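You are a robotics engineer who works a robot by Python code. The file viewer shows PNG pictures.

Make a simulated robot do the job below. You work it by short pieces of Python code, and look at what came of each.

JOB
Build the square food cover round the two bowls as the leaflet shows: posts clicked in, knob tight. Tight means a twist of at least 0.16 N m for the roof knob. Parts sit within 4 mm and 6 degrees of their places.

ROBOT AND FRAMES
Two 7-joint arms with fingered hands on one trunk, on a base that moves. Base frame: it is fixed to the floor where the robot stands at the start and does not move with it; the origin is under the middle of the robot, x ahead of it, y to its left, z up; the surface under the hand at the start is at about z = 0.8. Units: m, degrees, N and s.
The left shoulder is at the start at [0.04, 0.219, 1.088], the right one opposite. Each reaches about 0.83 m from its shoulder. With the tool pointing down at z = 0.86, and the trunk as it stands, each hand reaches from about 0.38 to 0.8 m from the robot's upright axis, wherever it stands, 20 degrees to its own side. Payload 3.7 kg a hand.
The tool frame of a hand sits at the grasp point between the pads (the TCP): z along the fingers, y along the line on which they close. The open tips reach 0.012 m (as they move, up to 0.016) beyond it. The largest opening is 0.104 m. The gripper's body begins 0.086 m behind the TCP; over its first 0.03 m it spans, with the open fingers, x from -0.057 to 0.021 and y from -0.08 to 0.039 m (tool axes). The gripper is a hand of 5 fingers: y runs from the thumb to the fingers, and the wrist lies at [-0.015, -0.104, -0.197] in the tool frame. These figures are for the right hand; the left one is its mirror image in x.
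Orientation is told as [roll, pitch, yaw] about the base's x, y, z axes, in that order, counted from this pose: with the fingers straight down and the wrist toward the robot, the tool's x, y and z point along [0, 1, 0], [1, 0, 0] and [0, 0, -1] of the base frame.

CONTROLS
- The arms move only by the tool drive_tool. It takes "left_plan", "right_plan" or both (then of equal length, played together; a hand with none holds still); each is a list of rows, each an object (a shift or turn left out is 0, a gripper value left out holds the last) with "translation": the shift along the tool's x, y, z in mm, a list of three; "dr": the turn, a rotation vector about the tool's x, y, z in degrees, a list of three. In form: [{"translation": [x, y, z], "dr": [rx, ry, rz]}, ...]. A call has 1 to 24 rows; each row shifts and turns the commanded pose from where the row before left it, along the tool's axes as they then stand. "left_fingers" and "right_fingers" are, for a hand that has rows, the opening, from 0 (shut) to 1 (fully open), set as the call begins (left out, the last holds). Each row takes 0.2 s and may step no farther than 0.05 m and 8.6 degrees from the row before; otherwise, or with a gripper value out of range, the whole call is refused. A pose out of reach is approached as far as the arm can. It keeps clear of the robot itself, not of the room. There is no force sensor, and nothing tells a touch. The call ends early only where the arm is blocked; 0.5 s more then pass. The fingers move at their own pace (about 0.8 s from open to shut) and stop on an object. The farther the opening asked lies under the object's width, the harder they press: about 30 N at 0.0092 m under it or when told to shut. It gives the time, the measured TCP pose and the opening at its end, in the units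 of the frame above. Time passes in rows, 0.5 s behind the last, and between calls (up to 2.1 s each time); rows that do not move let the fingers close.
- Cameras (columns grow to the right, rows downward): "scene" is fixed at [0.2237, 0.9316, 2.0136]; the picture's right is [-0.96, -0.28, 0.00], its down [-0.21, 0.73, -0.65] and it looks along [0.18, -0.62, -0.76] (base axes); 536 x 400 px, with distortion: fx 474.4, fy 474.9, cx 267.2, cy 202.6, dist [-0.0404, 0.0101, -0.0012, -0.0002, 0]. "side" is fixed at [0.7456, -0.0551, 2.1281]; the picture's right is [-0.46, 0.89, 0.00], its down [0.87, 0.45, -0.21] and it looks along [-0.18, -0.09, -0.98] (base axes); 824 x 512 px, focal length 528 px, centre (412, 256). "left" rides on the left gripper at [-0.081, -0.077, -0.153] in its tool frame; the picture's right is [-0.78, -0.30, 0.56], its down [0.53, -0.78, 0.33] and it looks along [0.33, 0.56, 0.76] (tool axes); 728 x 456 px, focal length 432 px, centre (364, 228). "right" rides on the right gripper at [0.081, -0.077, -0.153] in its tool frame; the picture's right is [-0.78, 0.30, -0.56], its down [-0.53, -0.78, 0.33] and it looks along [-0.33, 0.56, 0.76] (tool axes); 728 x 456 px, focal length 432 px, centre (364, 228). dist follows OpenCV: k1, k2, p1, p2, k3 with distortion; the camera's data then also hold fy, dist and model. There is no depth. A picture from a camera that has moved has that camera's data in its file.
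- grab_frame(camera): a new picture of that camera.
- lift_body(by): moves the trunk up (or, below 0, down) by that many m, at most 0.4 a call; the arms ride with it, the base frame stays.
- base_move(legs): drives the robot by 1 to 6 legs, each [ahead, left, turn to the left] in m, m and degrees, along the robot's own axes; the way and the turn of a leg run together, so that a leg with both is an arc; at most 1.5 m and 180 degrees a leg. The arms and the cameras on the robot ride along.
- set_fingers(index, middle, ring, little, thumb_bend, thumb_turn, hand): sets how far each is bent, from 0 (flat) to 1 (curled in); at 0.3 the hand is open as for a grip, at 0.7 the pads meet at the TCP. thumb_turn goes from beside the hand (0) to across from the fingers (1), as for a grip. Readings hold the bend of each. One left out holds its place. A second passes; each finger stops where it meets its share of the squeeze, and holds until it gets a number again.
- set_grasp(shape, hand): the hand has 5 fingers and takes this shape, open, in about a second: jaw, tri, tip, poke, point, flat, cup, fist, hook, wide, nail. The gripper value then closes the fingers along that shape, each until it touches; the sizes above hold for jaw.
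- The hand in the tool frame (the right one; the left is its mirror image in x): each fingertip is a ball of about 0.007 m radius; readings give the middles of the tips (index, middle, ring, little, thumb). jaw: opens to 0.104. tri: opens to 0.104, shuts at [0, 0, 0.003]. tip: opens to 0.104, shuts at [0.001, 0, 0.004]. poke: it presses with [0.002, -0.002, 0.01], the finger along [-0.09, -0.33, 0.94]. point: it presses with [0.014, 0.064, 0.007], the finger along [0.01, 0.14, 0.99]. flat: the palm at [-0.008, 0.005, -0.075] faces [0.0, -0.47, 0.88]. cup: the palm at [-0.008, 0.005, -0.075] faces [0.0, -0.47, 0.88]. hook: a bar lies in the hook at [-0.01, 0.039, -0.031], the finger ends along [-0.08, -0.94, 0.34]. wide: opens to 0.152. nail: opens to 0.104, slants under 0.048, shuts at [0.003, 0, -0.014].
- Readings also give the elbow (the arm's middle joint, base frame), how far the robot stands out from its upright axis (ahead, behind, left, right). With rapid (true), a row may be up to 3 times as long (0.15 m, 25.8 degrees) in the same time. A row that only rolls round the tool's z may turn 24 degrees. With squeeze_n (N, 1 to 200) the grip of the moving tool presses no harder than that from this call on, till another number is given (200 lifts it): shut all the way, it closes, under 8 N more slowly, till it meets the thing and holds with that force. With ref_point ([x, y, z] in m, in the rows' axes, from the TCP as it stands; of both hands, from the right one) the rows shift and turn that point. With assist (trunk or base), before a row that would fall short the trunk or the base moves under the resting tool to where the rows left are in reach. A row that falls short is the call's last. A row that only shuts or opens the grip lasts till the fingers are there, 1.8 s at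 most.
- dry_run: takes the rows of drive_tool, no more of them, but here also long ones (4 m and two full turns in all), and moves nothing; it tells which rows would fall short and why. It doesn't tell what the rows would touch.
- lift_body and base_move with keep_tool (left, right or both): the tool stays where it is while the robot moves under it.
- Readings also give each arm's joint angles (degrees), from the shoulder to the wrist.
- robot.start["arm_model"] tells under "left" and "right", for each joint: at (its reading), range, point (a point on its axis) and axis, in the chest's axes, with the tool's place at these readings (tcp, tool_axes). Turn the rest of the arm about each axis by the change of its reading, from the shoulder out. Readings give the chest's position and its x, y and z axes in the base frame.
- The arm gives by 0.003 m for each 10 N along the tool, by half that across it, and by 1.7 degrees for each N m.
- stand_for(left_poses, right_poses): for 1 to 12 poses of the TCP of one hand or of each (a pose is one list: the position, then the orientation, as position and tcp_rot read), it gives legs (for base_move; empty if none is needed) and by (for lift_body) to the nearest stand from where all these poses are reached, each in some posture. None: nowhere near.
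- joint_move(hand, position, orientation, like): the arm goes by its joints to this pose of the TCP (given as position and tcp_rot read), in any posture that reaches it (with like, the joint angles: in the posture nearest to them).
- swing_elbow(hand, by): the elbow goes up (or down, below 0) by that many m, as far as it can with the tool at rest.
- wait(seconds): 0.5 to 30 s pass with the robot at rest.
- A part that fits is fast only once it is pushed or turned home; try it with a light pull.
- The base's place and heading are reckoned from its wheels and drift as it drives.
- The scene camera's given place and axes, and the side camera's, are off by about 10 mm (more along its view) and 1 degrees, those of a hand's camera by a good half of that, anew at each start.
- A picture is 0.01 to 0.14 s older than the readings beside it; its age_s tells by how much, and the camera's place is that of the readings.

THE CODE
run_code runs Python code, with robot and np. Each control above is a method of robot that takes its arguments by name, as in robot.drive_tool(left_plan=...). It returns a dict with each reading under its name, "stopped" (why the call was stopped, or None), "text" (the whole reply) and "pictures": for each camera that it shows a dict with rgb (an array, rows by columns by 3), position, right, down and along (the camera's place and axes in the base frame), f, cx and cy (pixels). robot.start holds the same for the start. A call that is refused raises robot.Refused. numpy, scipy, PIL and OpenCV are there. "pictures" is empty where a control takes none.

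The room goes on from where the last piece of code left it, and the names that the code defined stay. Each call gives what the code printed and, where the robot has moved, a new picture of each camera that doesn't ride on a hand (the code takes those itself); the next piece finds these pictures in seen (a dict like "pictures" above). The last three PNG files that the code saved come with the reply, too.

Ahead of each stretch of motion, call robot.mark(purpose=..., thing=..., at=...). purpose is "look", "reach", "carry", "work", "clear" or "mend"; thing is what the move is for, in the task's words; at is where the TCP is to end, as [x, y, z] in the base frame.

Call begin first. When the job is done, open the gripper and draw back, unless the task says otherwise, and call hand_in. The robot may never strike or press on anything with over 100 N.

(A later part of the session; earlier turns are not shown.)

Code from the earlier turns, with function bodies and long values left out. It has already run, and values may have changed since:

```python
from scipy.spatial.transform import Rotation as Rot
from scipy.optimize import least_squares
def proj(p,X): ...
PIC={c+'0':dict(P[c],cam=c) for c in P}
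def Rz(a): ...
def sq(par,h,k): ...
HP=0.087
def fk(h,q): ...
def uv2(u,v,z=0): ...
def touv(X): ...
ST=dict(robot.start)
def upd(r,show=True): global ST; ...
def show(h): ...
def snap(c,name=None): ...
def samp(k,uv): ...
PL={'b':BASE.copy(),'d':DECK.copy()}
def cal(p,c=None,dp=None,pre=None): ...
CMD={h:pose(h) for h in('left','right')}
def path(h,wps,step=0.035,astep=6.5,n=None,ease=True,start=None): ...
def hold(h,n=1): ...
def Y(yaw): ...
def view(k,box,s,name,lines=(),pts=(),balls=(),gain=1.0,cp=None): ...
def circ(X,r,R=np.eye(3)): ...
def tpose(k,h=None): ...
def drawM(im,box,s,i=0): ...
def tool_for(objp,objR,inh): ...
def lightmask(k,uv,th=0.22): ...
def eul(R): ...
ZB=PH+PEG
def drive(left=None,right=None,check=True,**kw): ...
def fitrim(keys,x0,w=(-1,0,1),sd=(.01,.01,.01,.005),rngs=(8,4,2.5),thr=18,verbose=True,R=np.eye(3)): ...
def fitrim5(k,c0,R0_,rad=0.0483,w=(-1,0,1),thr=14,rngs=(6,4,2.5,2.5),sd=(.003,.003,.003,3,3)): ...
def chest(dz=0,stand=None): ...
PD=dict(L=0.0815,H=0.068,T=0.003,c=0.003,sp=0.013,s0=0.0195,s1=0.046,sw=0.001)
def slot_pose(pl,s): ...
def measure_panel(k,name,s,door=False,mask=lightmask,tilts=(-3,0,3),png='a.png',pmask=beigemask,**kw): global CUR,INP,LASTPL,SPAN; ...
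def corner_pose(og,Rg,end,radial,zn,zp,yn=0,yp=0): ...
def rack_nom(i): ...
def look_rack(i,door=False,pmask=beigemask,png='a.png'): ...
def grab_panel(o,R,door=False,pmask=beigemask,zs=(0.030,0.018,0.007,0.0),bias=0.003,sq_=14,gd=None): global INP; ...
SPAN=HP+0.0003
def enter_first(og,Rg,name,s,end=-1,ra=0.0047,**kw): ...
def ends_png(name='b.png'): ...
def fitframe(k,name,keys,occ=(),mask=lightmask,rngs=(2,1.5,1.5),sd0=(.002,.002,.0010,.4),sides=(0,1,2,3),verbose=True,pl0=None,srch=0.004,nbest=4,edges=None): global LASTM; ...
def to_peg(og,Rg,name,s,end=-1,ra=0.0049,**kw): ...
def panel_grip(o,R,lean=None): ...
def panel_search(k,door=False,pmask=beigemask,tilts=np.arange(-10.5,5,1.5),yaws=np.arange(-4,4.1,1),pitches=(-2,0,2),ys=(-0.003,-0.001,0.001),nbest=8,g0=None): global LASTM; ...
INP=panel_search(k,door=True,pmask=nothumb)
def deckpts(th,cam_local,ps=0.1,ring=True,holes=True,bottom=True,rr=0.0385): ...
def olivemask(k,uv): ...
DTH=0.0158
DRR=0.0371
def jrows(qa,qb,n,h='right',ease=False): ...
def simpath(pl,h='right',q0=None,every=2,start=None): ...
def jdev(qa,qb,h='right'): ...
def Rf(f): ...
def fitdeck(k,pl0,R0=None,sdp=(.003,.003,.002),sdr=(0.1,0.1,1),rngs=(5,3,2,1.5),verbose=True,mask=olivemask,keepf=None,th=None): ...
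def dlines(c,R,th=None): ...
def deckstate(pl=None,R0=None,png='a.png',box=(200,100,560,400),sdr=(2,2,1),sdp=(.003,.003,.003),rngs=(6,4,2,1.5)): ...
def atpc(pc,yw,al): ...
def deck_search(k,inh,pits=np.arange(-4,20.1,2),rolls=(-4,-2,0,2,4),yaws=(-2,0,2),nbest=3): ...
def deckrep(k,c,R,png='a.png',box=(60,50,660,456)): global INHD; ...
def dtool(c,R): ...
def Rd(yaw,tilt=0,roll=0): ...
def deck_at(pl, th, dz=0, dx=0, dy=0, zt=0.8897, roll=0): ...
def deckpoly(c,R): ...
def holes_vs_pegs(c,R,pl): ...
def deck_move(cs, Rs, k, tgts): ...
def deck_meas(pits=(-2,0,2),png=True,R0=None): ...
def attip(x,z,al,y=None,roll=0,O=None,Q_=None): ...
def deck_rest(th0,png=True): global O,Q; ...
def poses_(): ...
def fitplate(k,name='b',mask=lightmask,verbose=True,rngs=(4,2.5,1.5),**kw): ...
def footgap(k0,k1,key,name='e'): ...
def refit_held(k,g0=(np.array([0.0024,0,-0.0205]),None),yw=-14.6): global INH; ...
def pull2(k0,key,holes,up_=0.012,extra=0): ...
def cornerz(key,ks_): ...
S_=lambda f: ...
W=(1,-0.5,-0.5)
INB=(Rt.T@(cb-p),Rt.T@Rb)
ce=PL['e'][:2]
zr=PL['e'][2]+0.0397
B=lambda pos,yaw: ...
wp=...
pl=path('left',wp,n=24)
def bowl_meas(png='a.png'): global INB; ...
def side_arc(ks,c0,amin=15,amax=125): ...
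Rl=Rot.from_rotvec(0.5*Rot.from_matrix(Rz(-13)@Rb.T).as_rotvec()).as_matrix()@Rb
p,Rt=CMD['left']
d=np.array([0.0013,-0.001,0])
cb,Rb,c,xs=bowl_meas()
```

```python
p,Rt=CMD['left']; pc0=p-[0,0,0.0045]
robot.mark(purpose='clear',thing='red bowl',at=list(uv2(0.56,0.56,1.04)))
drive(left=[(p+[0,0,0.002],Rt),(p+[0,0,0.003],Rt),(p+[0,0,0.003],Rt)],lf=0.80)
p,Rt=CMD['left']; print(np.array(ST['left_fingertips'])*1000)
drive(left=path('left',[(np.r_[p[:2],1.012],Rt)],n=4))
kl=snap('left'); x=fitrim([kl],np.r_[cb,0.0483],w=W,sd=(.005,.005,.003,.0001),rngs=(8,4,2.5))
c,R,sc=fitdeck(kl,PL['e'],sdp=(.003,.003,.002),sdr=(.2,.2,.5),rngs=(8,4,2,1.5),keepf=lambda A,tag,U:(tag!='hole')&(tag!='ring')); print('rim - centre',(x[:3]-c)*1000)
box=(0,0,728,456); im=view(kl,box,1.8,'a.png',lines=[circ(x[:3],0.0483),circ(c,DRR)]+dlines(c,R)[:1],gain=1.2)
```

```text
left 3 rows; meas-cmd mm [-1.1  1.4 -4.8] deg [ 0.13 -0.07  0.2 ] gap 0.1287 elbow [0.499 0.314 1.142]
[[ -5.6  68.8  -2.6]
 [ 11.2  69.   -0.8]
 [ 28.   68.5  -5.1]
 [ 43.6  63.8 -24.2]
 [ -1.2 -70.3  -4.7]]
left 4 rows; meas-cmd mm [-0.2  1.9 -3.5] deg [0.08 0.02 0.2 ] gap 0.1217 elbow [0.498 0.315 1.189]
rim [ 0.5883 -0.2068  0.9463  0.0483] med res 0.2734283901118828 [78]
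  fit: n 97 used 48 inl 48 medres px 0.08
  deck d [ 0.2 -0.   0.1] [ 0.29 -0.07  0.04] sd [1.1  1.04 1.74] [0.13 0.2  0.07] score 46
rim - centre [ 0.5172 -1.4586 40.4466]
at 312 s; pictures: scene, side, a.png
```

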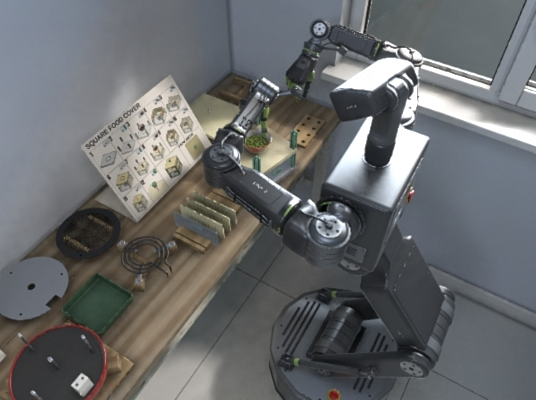

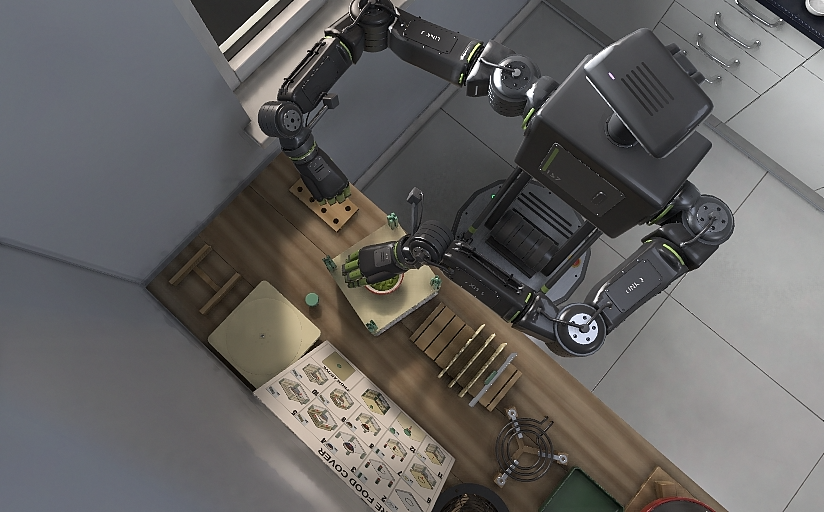

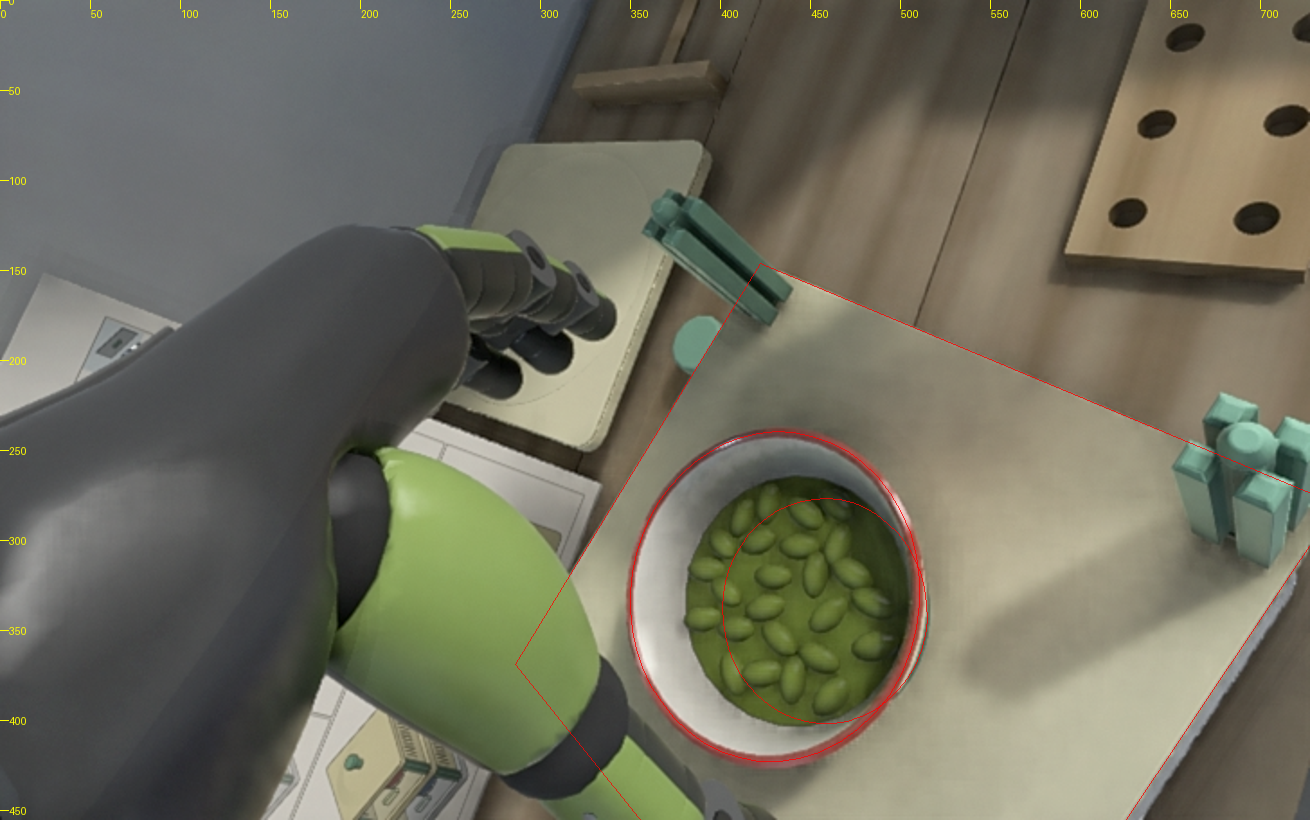

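```python
from scipy.spatial import ConvexHull
if '_fitframe' not in globals(): _fitframe=fitframe
def fitframe(k,name,keys,occ=(),mask=lightmask,**kw):
    if name!='e': return _fitframe(k,name,keys,occ=occ,mask=mask,**kw)
    cp=cal(PIC[k]); A,D,tag=deckpts(DTH,Rz(-PL['e'][3])@(cp['position']-PL['e'][:3]),ring=False,holes=False); kp=tag!='topin'; A,D=A[kp],D[kp]
    Bw=np.vstack([circ(PL['e'][:3]+[0,0,0.041],0.050),circ(PL['e'][:3],0.033)]); Bw=Bw[ConvexHull(proj(cp,Bw)).vertices]
    return _fitframe(k,name,keys,occ=list(occ)+[Bw],mask=olivemask,edges=lambda pl:(pl[:3]+A@Rz(pl[3]).T,D@Rz(pl[3]).T),**kw)
LEAN=0; GD=0.013
o,R=rack_nom(3); tg,Rg=panel_grip(o,R); hv=tg+[0,0,0.042]-R[:,1]*0.002
robot.mark(purpose='reach',thing='panel',at=list(tg))
r=upd(robot.set_grasp(shape='tri',hand='right')); CMD['right']=tpose(snap('right')); CMD['left']=tpose(snap('left'))
pL=path('left',[(uv2(0.612,0.0,1.03),Y(-56)),(uv2(0.60,0.28,1.05),Y(-42)),(uv2(0.56,0.60,1.04),Y(-22))],n=18)
pR=hold('right',3)+path('right',[(uv2(0.585,-0.12,1.03),Y(70)),(uv2(0.615,0.07,1.025),Y(73)),(uv2(0.626,0.175,0.98),Rg),(hv,Rg)],n=17)
print([round(touv(a[0])[1]-touv(b[0])[1],2) for a,b in zip(pL,pR)],max(np.linalg.norm(a[0]-b[0]) for a,b in zip(pL,pL[1:]))); simpath(pR,every=4)
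drive(left=pL,right=pR,rf=0.13,lf=0.6); show('right')
o,R=look_rack(3)
```

```text
[np.float64(0.2), np.float64(0.24), np.float64(0.28), np.float64(0.3), np.float64(0.31), np.float64(0.32), np.float64(0.33), np.float64(0.33), np.float64(0.34), np.float64(0.35), np.float64(0.36), np.float64(0.36), np.float64(0.37), np.float64(0.38), np.float64(0.39), np.float64(0.4), np.float64(0.41), np.float64(0.41)] 0.040409857757596944
0 e 0.0 [ 82  79 -72  90 124 -88 -69] tcp [ 0.554 -0.237  1.019] minz 1.009 cam [ 0.464 -0.303  1.171] wrist [ 0.56 -0.34  1.22] elbow [ 0.27 -0.38  1.16]
4 e 0.0 [ 84  75 -72  93 122 -85 -63] tcp [ 0.568 -0.189  1.025] minz 1.015 cam [ 0.479 -0.256  1.178] wrist [ 0.57 -0.29  1.22] elbow [ 0.29 -0.37  1.16]
8 e 0.0 [ 86  60 -74  98 117 -77 -47] tcp [ 0.596 -0.064  1.03 ] minz 1.02 cam [ 0.509 -0.134  1.183] wrist [ 0.6  -0.17  1.23] elbow [ 0.37 -0.33  1.16]
12 e 0.0 [ 88  42 -77  95 110 -71 -35] tcp [0.614 0.063 1.025] minz 1.015 cam [ 0.53  -0.01   1.178] wrist [ 0.62 -0.04  1.22] elbow [ 0.44 -0.26  1.16]
16 e 0.0 [ 85  24 -82  86 103 -63 -31] tcp [0.626 0.178 0.976] minz 0.966 cam [0.545 0.102 1.129] wrist [0.64 0.07 1.17] elbow [ 0.49 -0.18  1.15]
19 e 0.0 [ 79  20 -85  82  99 -57 -33] tcp [0.628 0.201 0.909] minz 0.899 cam [0.546 0.125 1.062] wrist [0.64 0.1  1.11] elbow [ 0.49 -0.15  1.11]
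left 20 rows; meas-cmd mm [-2.   0.2 -0.3] deg [-0.07  0.35  0.2 ] gap 0.0901 elbow [0.177 0.689 1.168]
right 20 rows; meas-cmd mm [ 0.9  1.  -0.2] deg [-0.25 -0.14 -0.15] gap 0.0139 elbow [ 0.487 -0.155  1.11 ]
right t 318.2 pos [0.6594 0.0385 0.909 ] uv [0.6288 0.2024 0.909 ] rpy [-0.2, 0.2, 74.8] gap 0.0139 
   q [79.3, 20.1, -84.4, 83.1, 97.9, -58.0, -31.5] elbow uv [ 0.487  -0.1547  1.1097] chest z 1.1632
   bend [0.65, 0.64, 0.95, 0.96, 0.65, 1.0] tips [[8.6, 13.7, 4.2], [-9.6, 13.5, 3.6], [-25.5, -7.2, -54.8], [-35.2, -7.4, -62.1], [0.4, -15.1, 2.7]]
  panel scores [86, 62, 62, 85, 85, 62, 69, 69, 85] d [ 1.7  0.9 -1.1] [ 0.11 -0.07  0.05]
  panel [0.6298 0.204  0.8069] [ 0.11 -0.07 -0.5 ] grip pt in tool [-0.1  1.2 46.9]
at 318 s; pictures: scene, side, a.png
```

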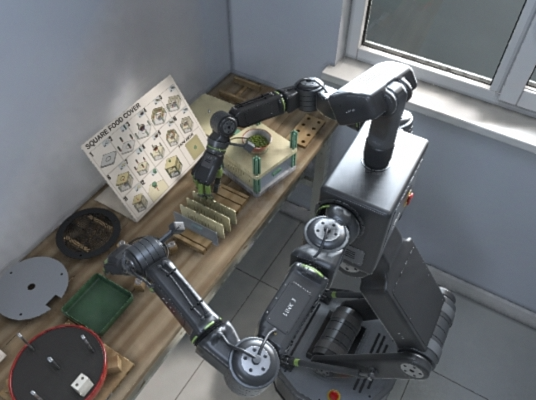

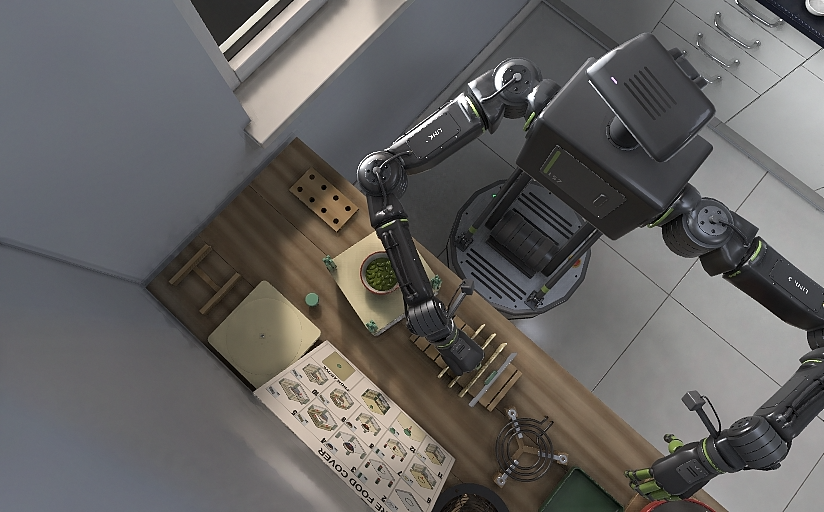

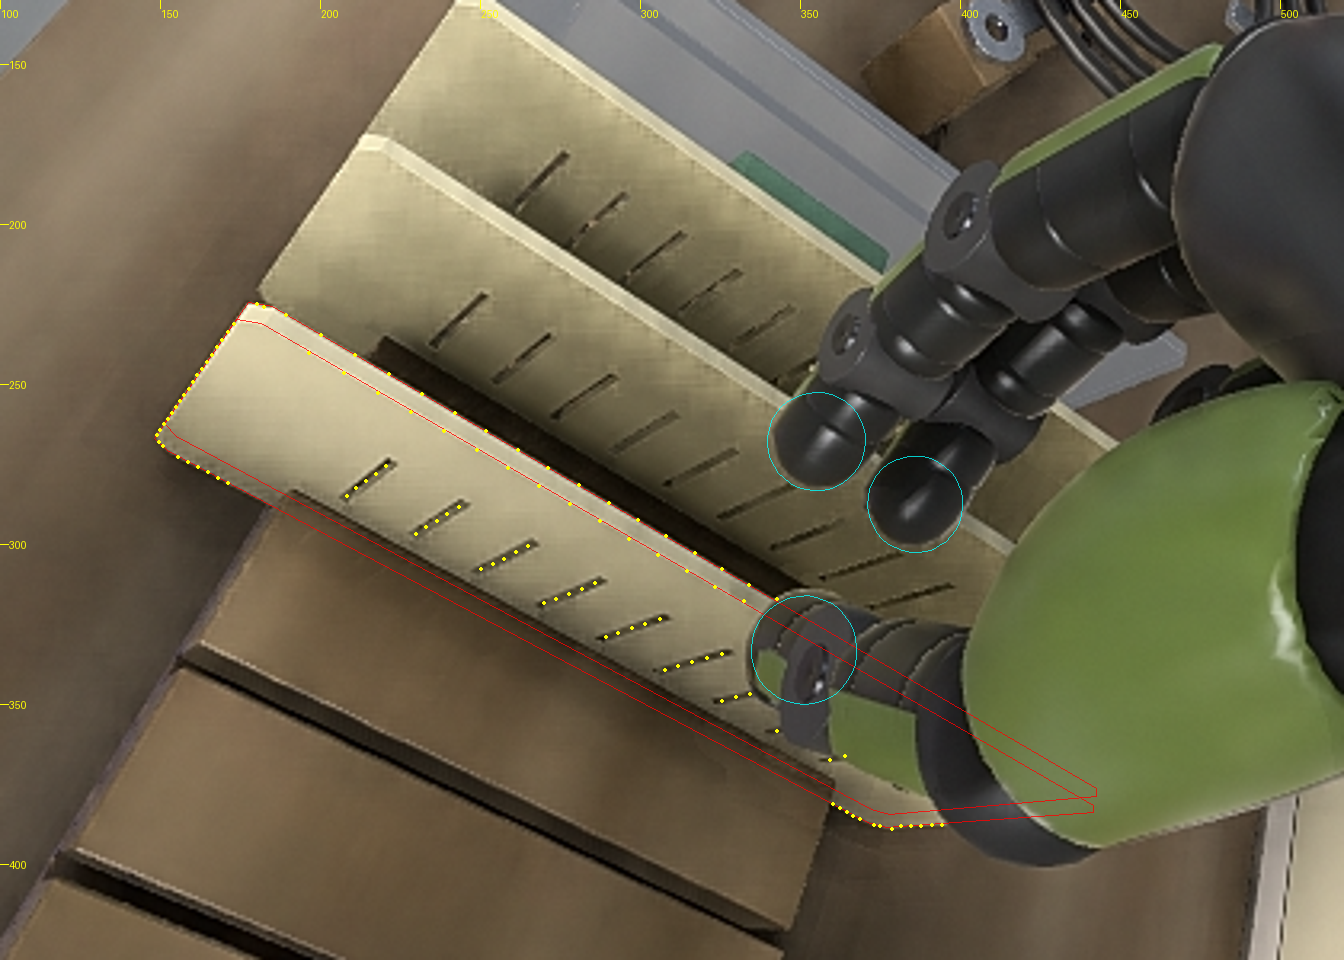

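```python
kc=snap('scene'); e=np.array(ST['right_elbow']); cp_,cR=chest(); pts=fk('right',np.array(ST['right_joint angles']))[2]@cR.T+cp_
view(kc,(190,50,380,200),7,'a.png',lines=[[e+[0,0,0.06],e-[0,0,0.06]],(circ(e-[0,0,0.06],0.045),(0,255,255,200)),[pts[5]+[0,0,0.05],pts[5]-[0,0,0.05]]],pts=[e,pts[5],sq(PL['e'],HP,'NR')+[0,0,ZB]],gain=1.5)
tg,Rg=panel_grip(o,R); simpath([(tg+[0,0,0.02],Rg),(tg,Rg)],every=1)
```

```text
0 e 0.0 [ 77  19 -85  81  97 -56 -34] tcp [0.63  0.204 0.886] minz 0.876 cam [0.548 0.128 1.039] wrist [0.64 0.1  1.08] elbow [ 0.49 -0.15  1.1 ]
1 e 0.0 [ 75  19 -86  80  97 -55 -36] tcp [0.63  0.204 0.866] minz 0.856 cam [0.548 0.128 1.019] wrist [0.64 0.1  1.06] elbow [ 0.49 -0.15  1.09]
at 318 s; pictures: a.png
```

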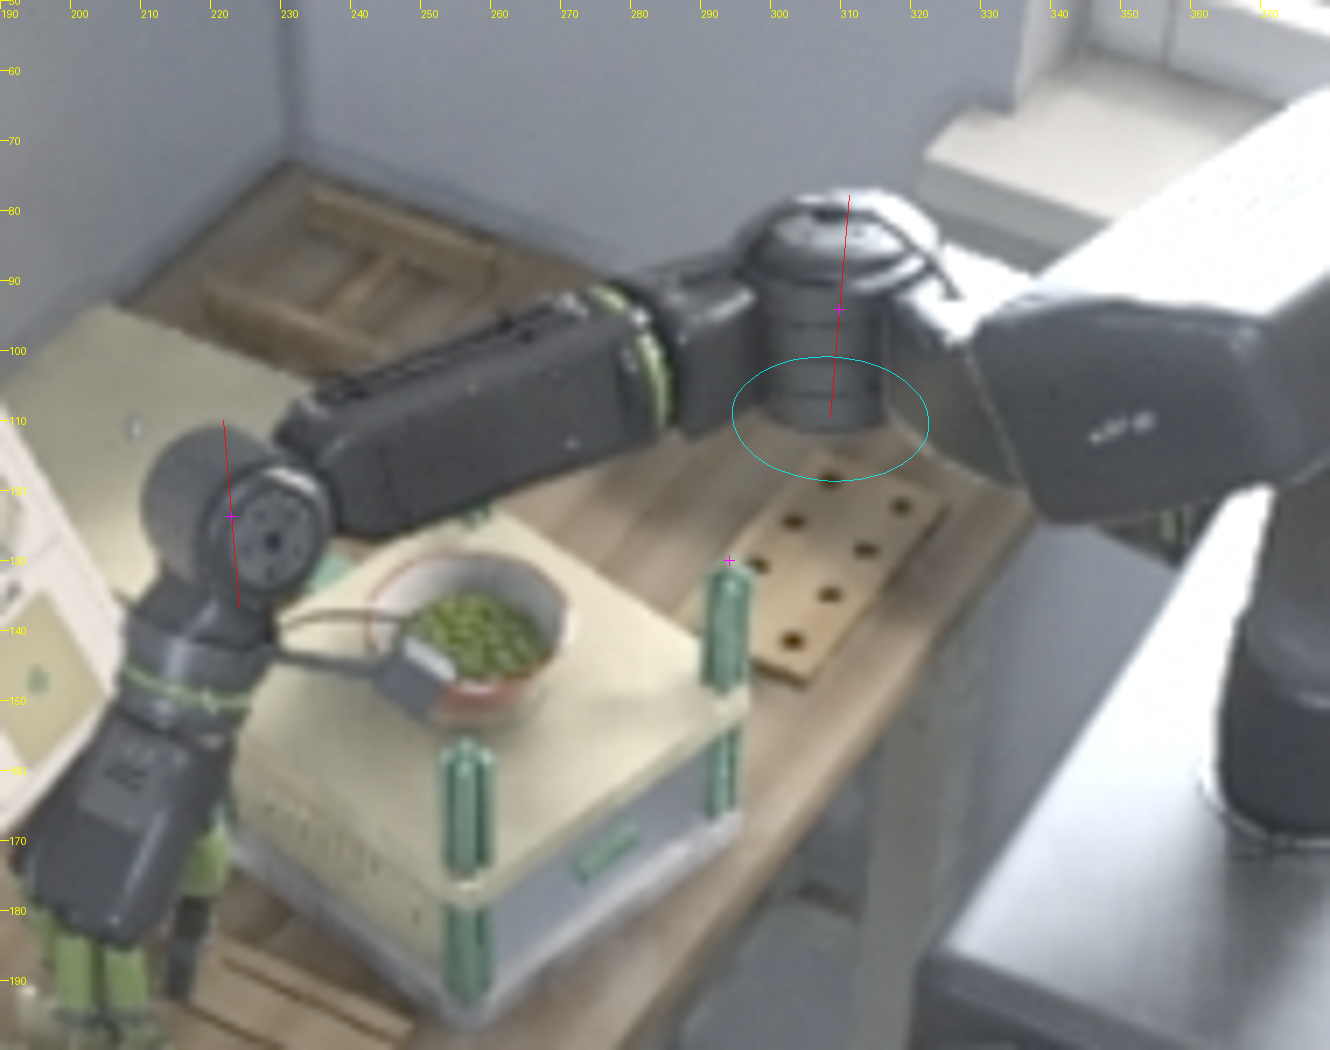

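```python
o,R=grab_panel(o,R); show('right')
```

```text
right 4 rows; meas-cmd mm [ 0.6 -1.   0. ] deg [0.32 0.02 0.  ] gap 0.0132 elbow [ 0.484 -0.153  1.082]
  panel scores [48, 48, 69, 48, 69, 68, 46, 69, 37, 57] d [-0.2  0.2  0.4] [ 0.13 -0.   -0.01]
  grip pt in tool [-0.4  3.7  2.7] bend [0.65, 0.66, 0.95, 0.96, 0.65, 1.0]
right 3 rows; meas-cmd mm [ 0.3 -0.4 -3.4] deg [0.01 0.17 0.09] gap 0.0008 elbow [ 0.484 -0.15   1.083]
  panel scores [42, 39, 58, 46, 90, 42, 90, 65, 61, 64] d [-0.8 -1.6 -0.8] [-0.14  0.47 -0.1 ]
  held: grip pt in tool [-0.2 -0.7  0.7] [ 0.1   0.4  -0.61] gap 0.0008
right t 320.4 pos [0.6607 0.0395 0.8629] uv [0.6298 0.2037 0.8629] rpy [0.2, -0.3, 75.2] gap 0.0008 
   q [74.2, 19.1, -85.1, 80.1, 96.1, -55.2, -35.6] elbow uv [ 0.4838 -0.1498  1.0828] chest z 1.1629
   bend [0.7, 0.7, 0.96, 0.98, 0.69, 1.0] tips [[8.6, 5.5, 3.5], [-9.2, 5.7, 2.4], [-24.8, -7.1, -57.0], [-35.7, -9.0, -64.0], [0.1, -7.9, 2.0]]
at 320 s; pictures: scene, side, b.png
```

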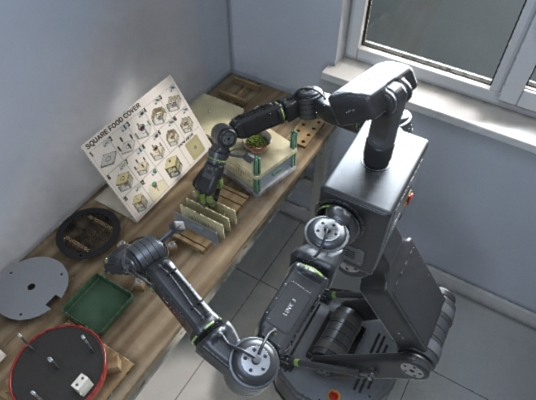

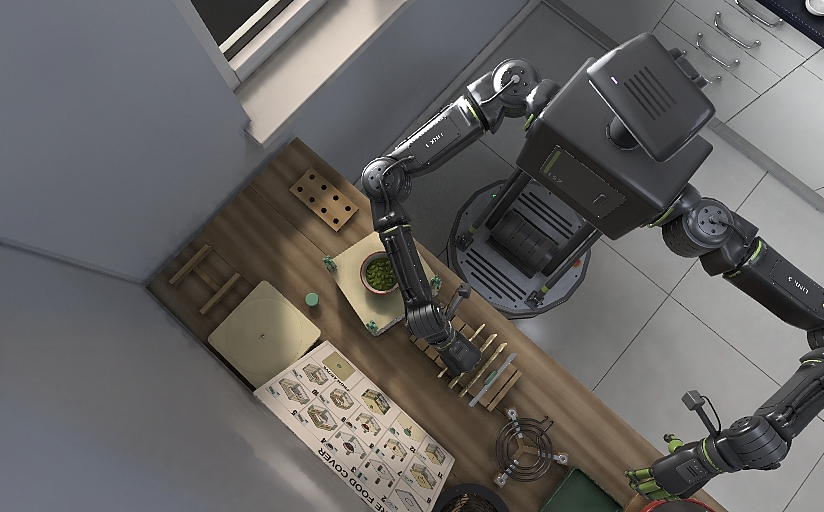

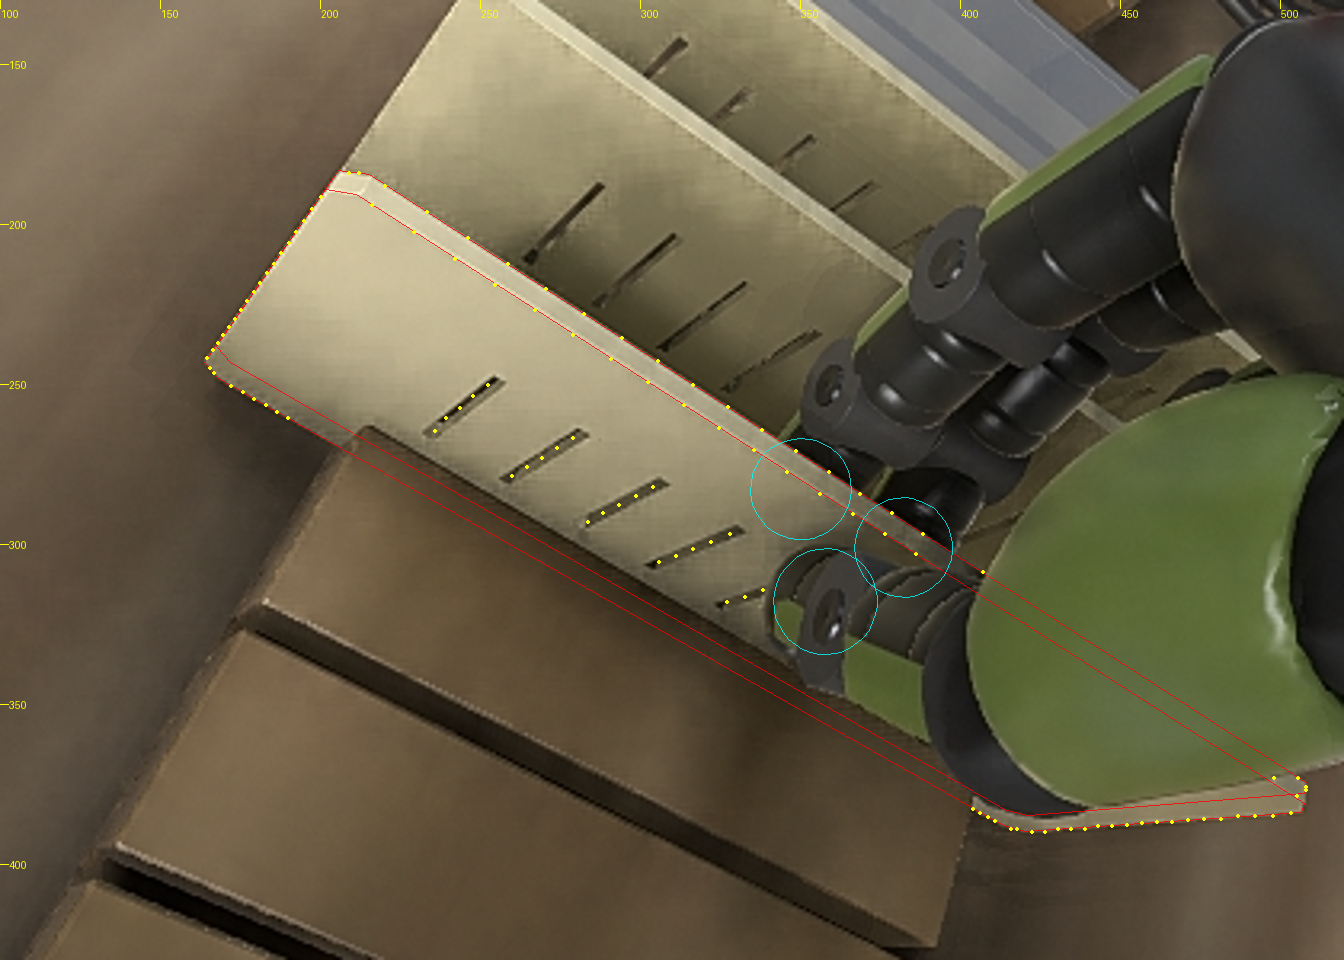

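```python
def carry_panel2(o,R,s,via=(),hz=0.089,end=-1,astep=7.5,thing=None):
    global SPAN
    SPAN=HP+0.0003; og,Rg=slot_pose(PL['e'],s); robot.mark(purpose='carry',thing='door' if s=='F' else 'panel',at=list(tool_for(og,Rg,INP)[0]))
    ou=touv(o); Ru=Rz(eul(R)[2]); y0=eul(R)[2]
    pl=[tool_for(o+[0,0,0.012],R,INP),tool_for(o+[0,0,0.038],R,INP)]
    w=[tool_for(uv2(ou[0],ou[1]-0.25*(ou[1]-0.135),0.925),Ru,INP),tool_for(uv2(ou[0]+0.002,0.135,0.992),Rz(y0-4),INP)]
    w+=[tool_for(np.array(v[0]),Rz(v[1]),INP) for v in via]+[corner_pose(og,Rg,end,0.005,hz+0.008*(end>0),hz+0.008*(end<0))]
    pl+=path('right',w,step=0.036,astep=astep,start=pl[-1]); print(len(pl),'rows')
    zmin=[min((p_+R_@(INP[0]+INP[1]@[s_*PD['L'],0,0]))[2] for s_ in(-1,1)) for p_,R_ in pl]; print('bottom z',np.round(zmin,3),'v',[round(touv(p_)[1],2) for p_,_ in pl])
    drive(right=pl); return snap('right')
k=carry_panel2(o,R,'L',via=[(uv2(0.638,0.075,1.005),-26)]); show('right')
INP=panel_search(k); og,Rg=measure_panel(k,'e','L',tilts=(0,))
```

```text
11 rows
bottom z [0.818 0.844 0.864 0.899 0.932 0.965 0.989 1.    1.005 0.999 0.995] v [np.float64(0.2), np.float64(0.2), np.float64(0.2), np.float64(0.19), np.float64(0.18), np.float64(0.17), np.float64(0.14), np.float64(0.11), np.float64(0.07), np.float64(0.05), np.float64(0.03)]
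right 11 rows; meas-cmd mm [1.2 1.4 2.2] deg [0.08 0.02 0.03] gap 0.0004 elbow [ 0.427 -0.277  1.174]
right t 323.0 pos [ 0.6284 -0.1258  1.0578] uv [0.6399 0.0355 1.0578] rpy [-3.0, -0.1, 61.5] gap 0.0004 
   q [90.7, 45.1, -74.0, 95.9, 104.9, -71.3, -25.6] elbow uv [ 0.4266 -0.2769  1.1741] chest z 1.165
   bend [0.7, 0.71, 1.0, 1.0, 0.69, 1.0] tips [[9.1, 5.4, 4.2], [-8.7, 5.4, 3.3], [-25.0, -4.9, -65.0], [-36.5, -4.5, -70.2], [0.1, -7.9, 2.0]]
  search scores [93, 100, 100, 99, 100, 100, 85, 94] in-hand rot [-1.77  0.65  0.41] grip pt [-0.4 -0.9  0.4]
  panel scores [100] d [-0.  0. -0.] [0. 0. 0.]
  frame d [ 0.6  1.2 -1.1] 0.24 tilt [-0.16 -0.04] posts [-0.6  0.2  0.3 -0.1  0.6  1. ] scores [230, 124, 91, 136]
  corners (radial,lateral,z): neg [ 5.  -4.2 92.3] pos [ 4.9 -1.8 99.2] rot [-1.81 -2.42  0.81] span 174.3
at 323 s; pictures: scene, side, a.png
```

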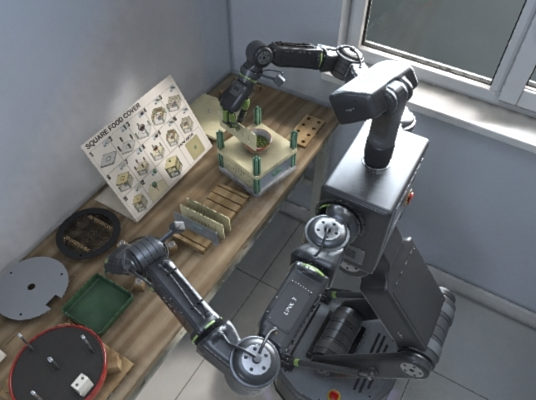

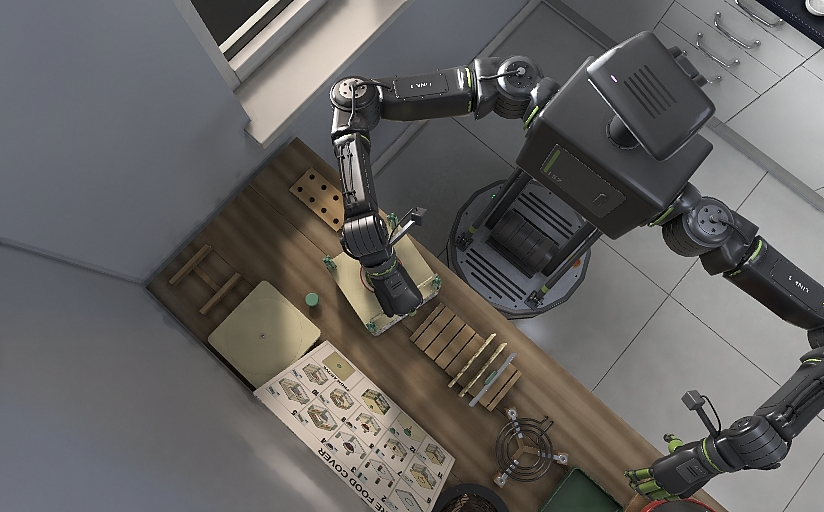

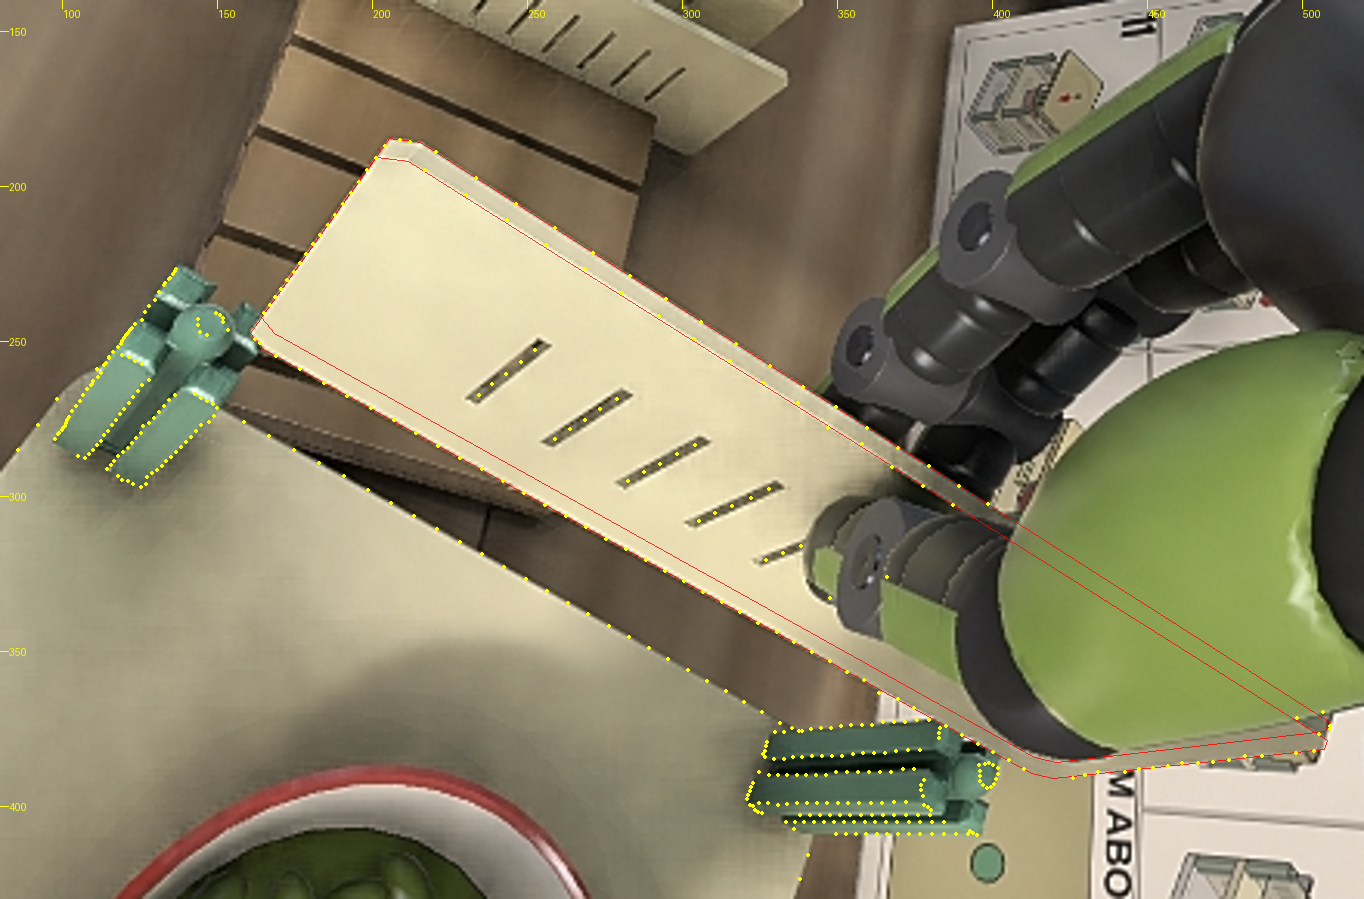

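```python
og,Rg=to_peg(og,Rg,'e','L',tilts=(0,)); ends_png()
```

```text
right 4 rows; meas-cmd mm [-0.1  0.3  0.8] deg [-0.1   0.02  0.02] gap 0.0004 elbow [ 0.421 -0.286  1.166]
  lag [ 0.2  0.9 -0.7]
  panel scores [101] d [ 0.  -0.1 -0. ] [-0.07 -0.01 -0.04]
  frame d [ 1.3  1.9 -1.2] -0.16 tilt [-0.24 -0.09] posts [-0.5  0.1 -0.2 -0.2  0.8  0.6] scores [233, 175, 114, 100]
  corners (radial,lateral,z): neg [ 4.3 -0.8 72.4] pos [ 5.9 -0.9 81.5] rot [-0.25 -3.16 -0.02] span 174.6
at 324 s; pictures: scene, side, a.png, b.png
```

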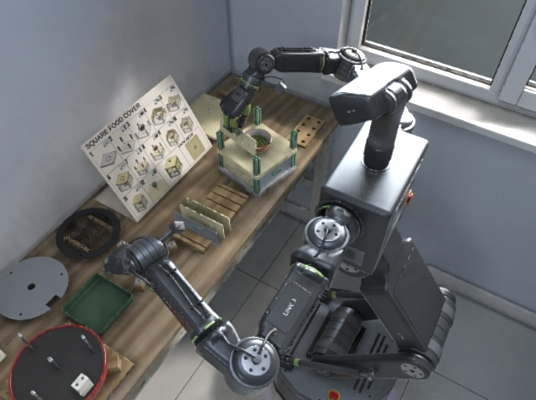

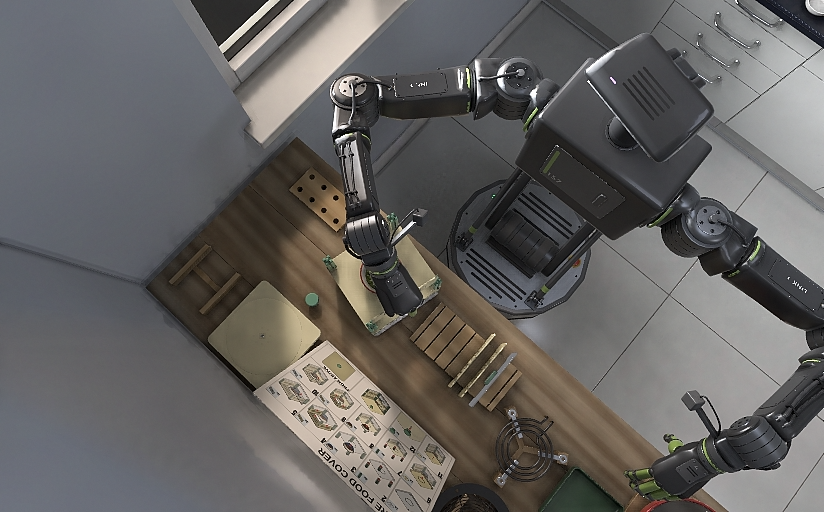

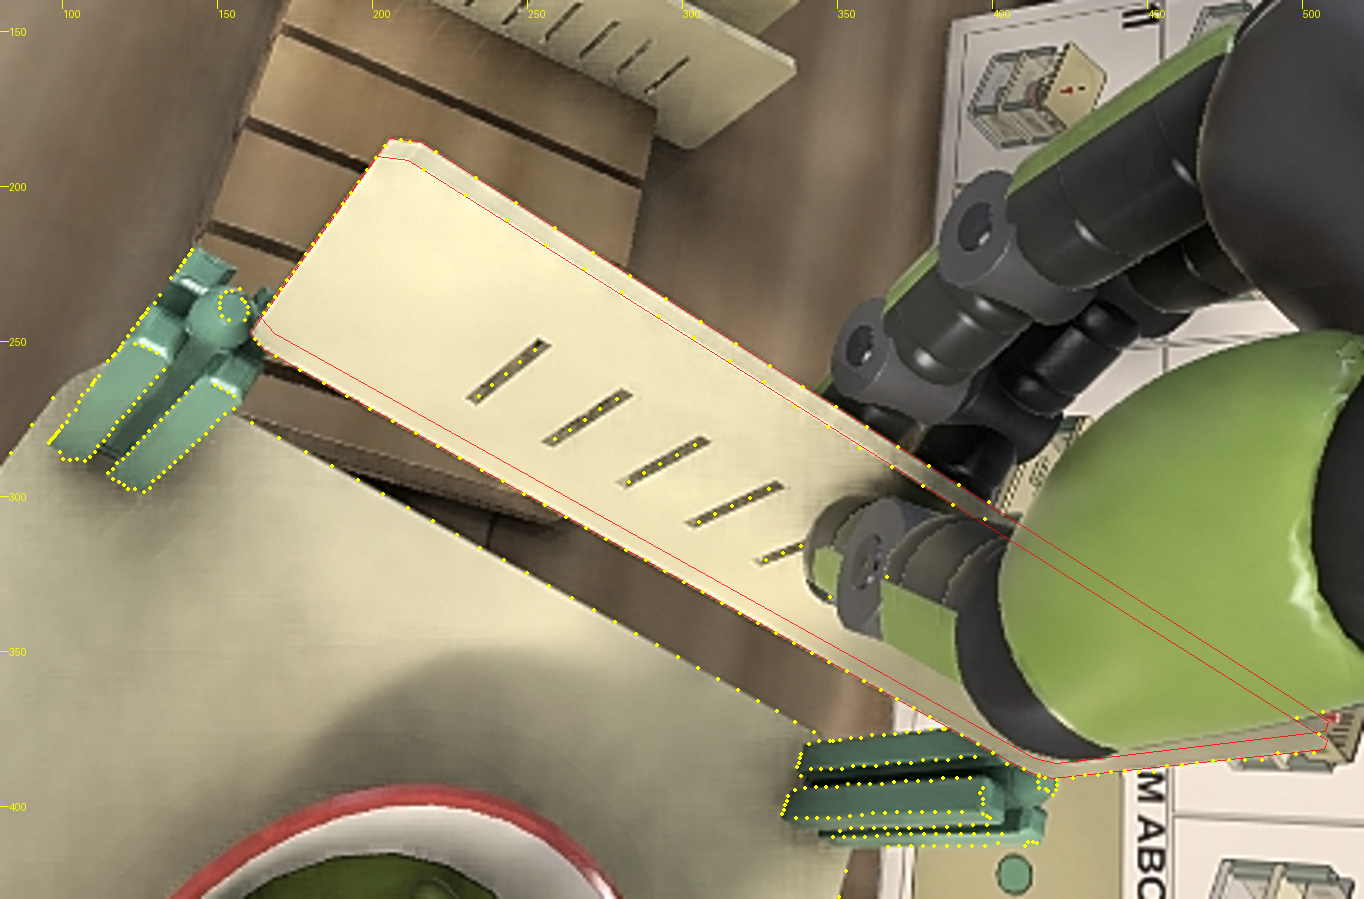

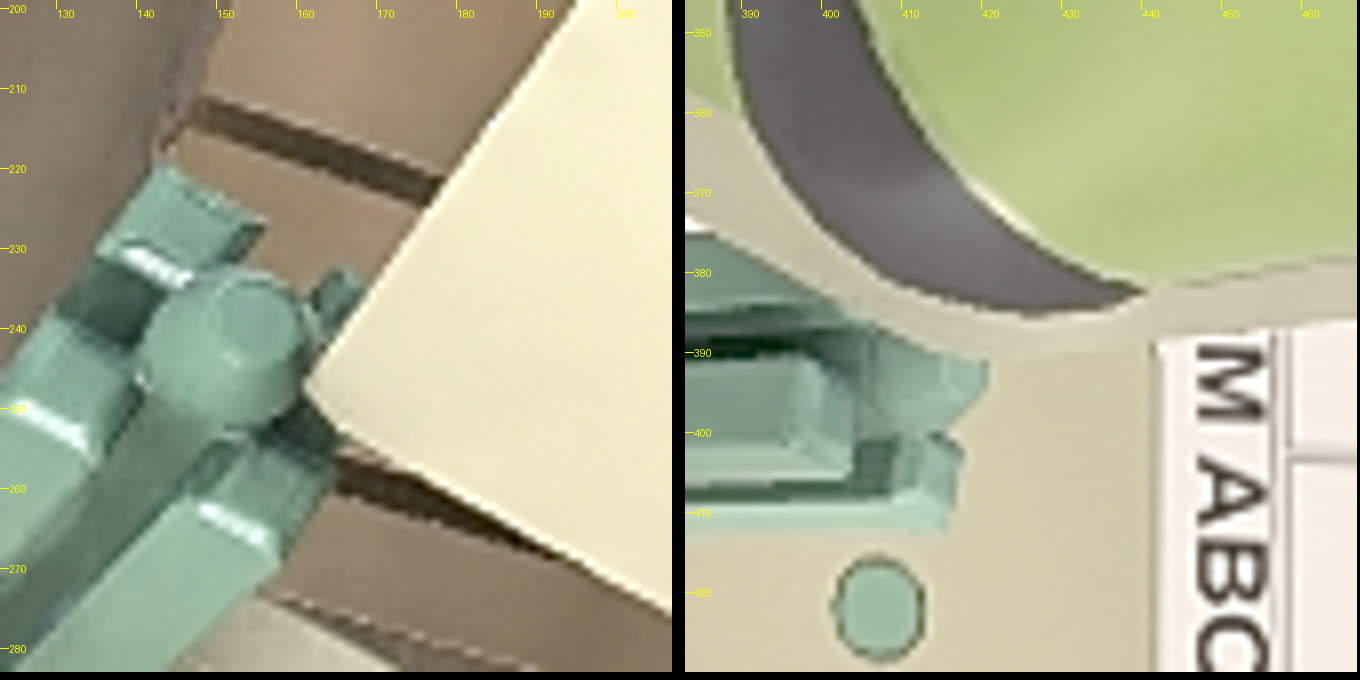

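```python
og,Rg=enter_first(og,Rg,'e','L',tilts=(0,)); ends_png()
```

```text
right 4 rows; meas-cmd mm [-1.2 -0.5  1. ] deg [-0.11  0.13  0.24] gap 0.0004 elbow [ 0.419 -0.284  1.163]
  lag [-2.  -0.4  0.3]
  panel scores [99] d [ 0.1  0.1 -0.2] [-0.03 -0.06  0.04]
  frame d [-0.4  0.6 -0.7] 0.19 tilt [-0.15 -0.08] posts [-0.9 -0.5  0.5 -0.1  0.7  0.7] scores [216, 141, 122, 157]
  corners (radial,lateral,z): neg [ 5.1 -0.4 63.1] pos [ 5.9 -0.1 72.2] rot [-0.27 -3.18  0.09] span 175.3
at 325 s; pictures: scene, side, a.png, b.png
```

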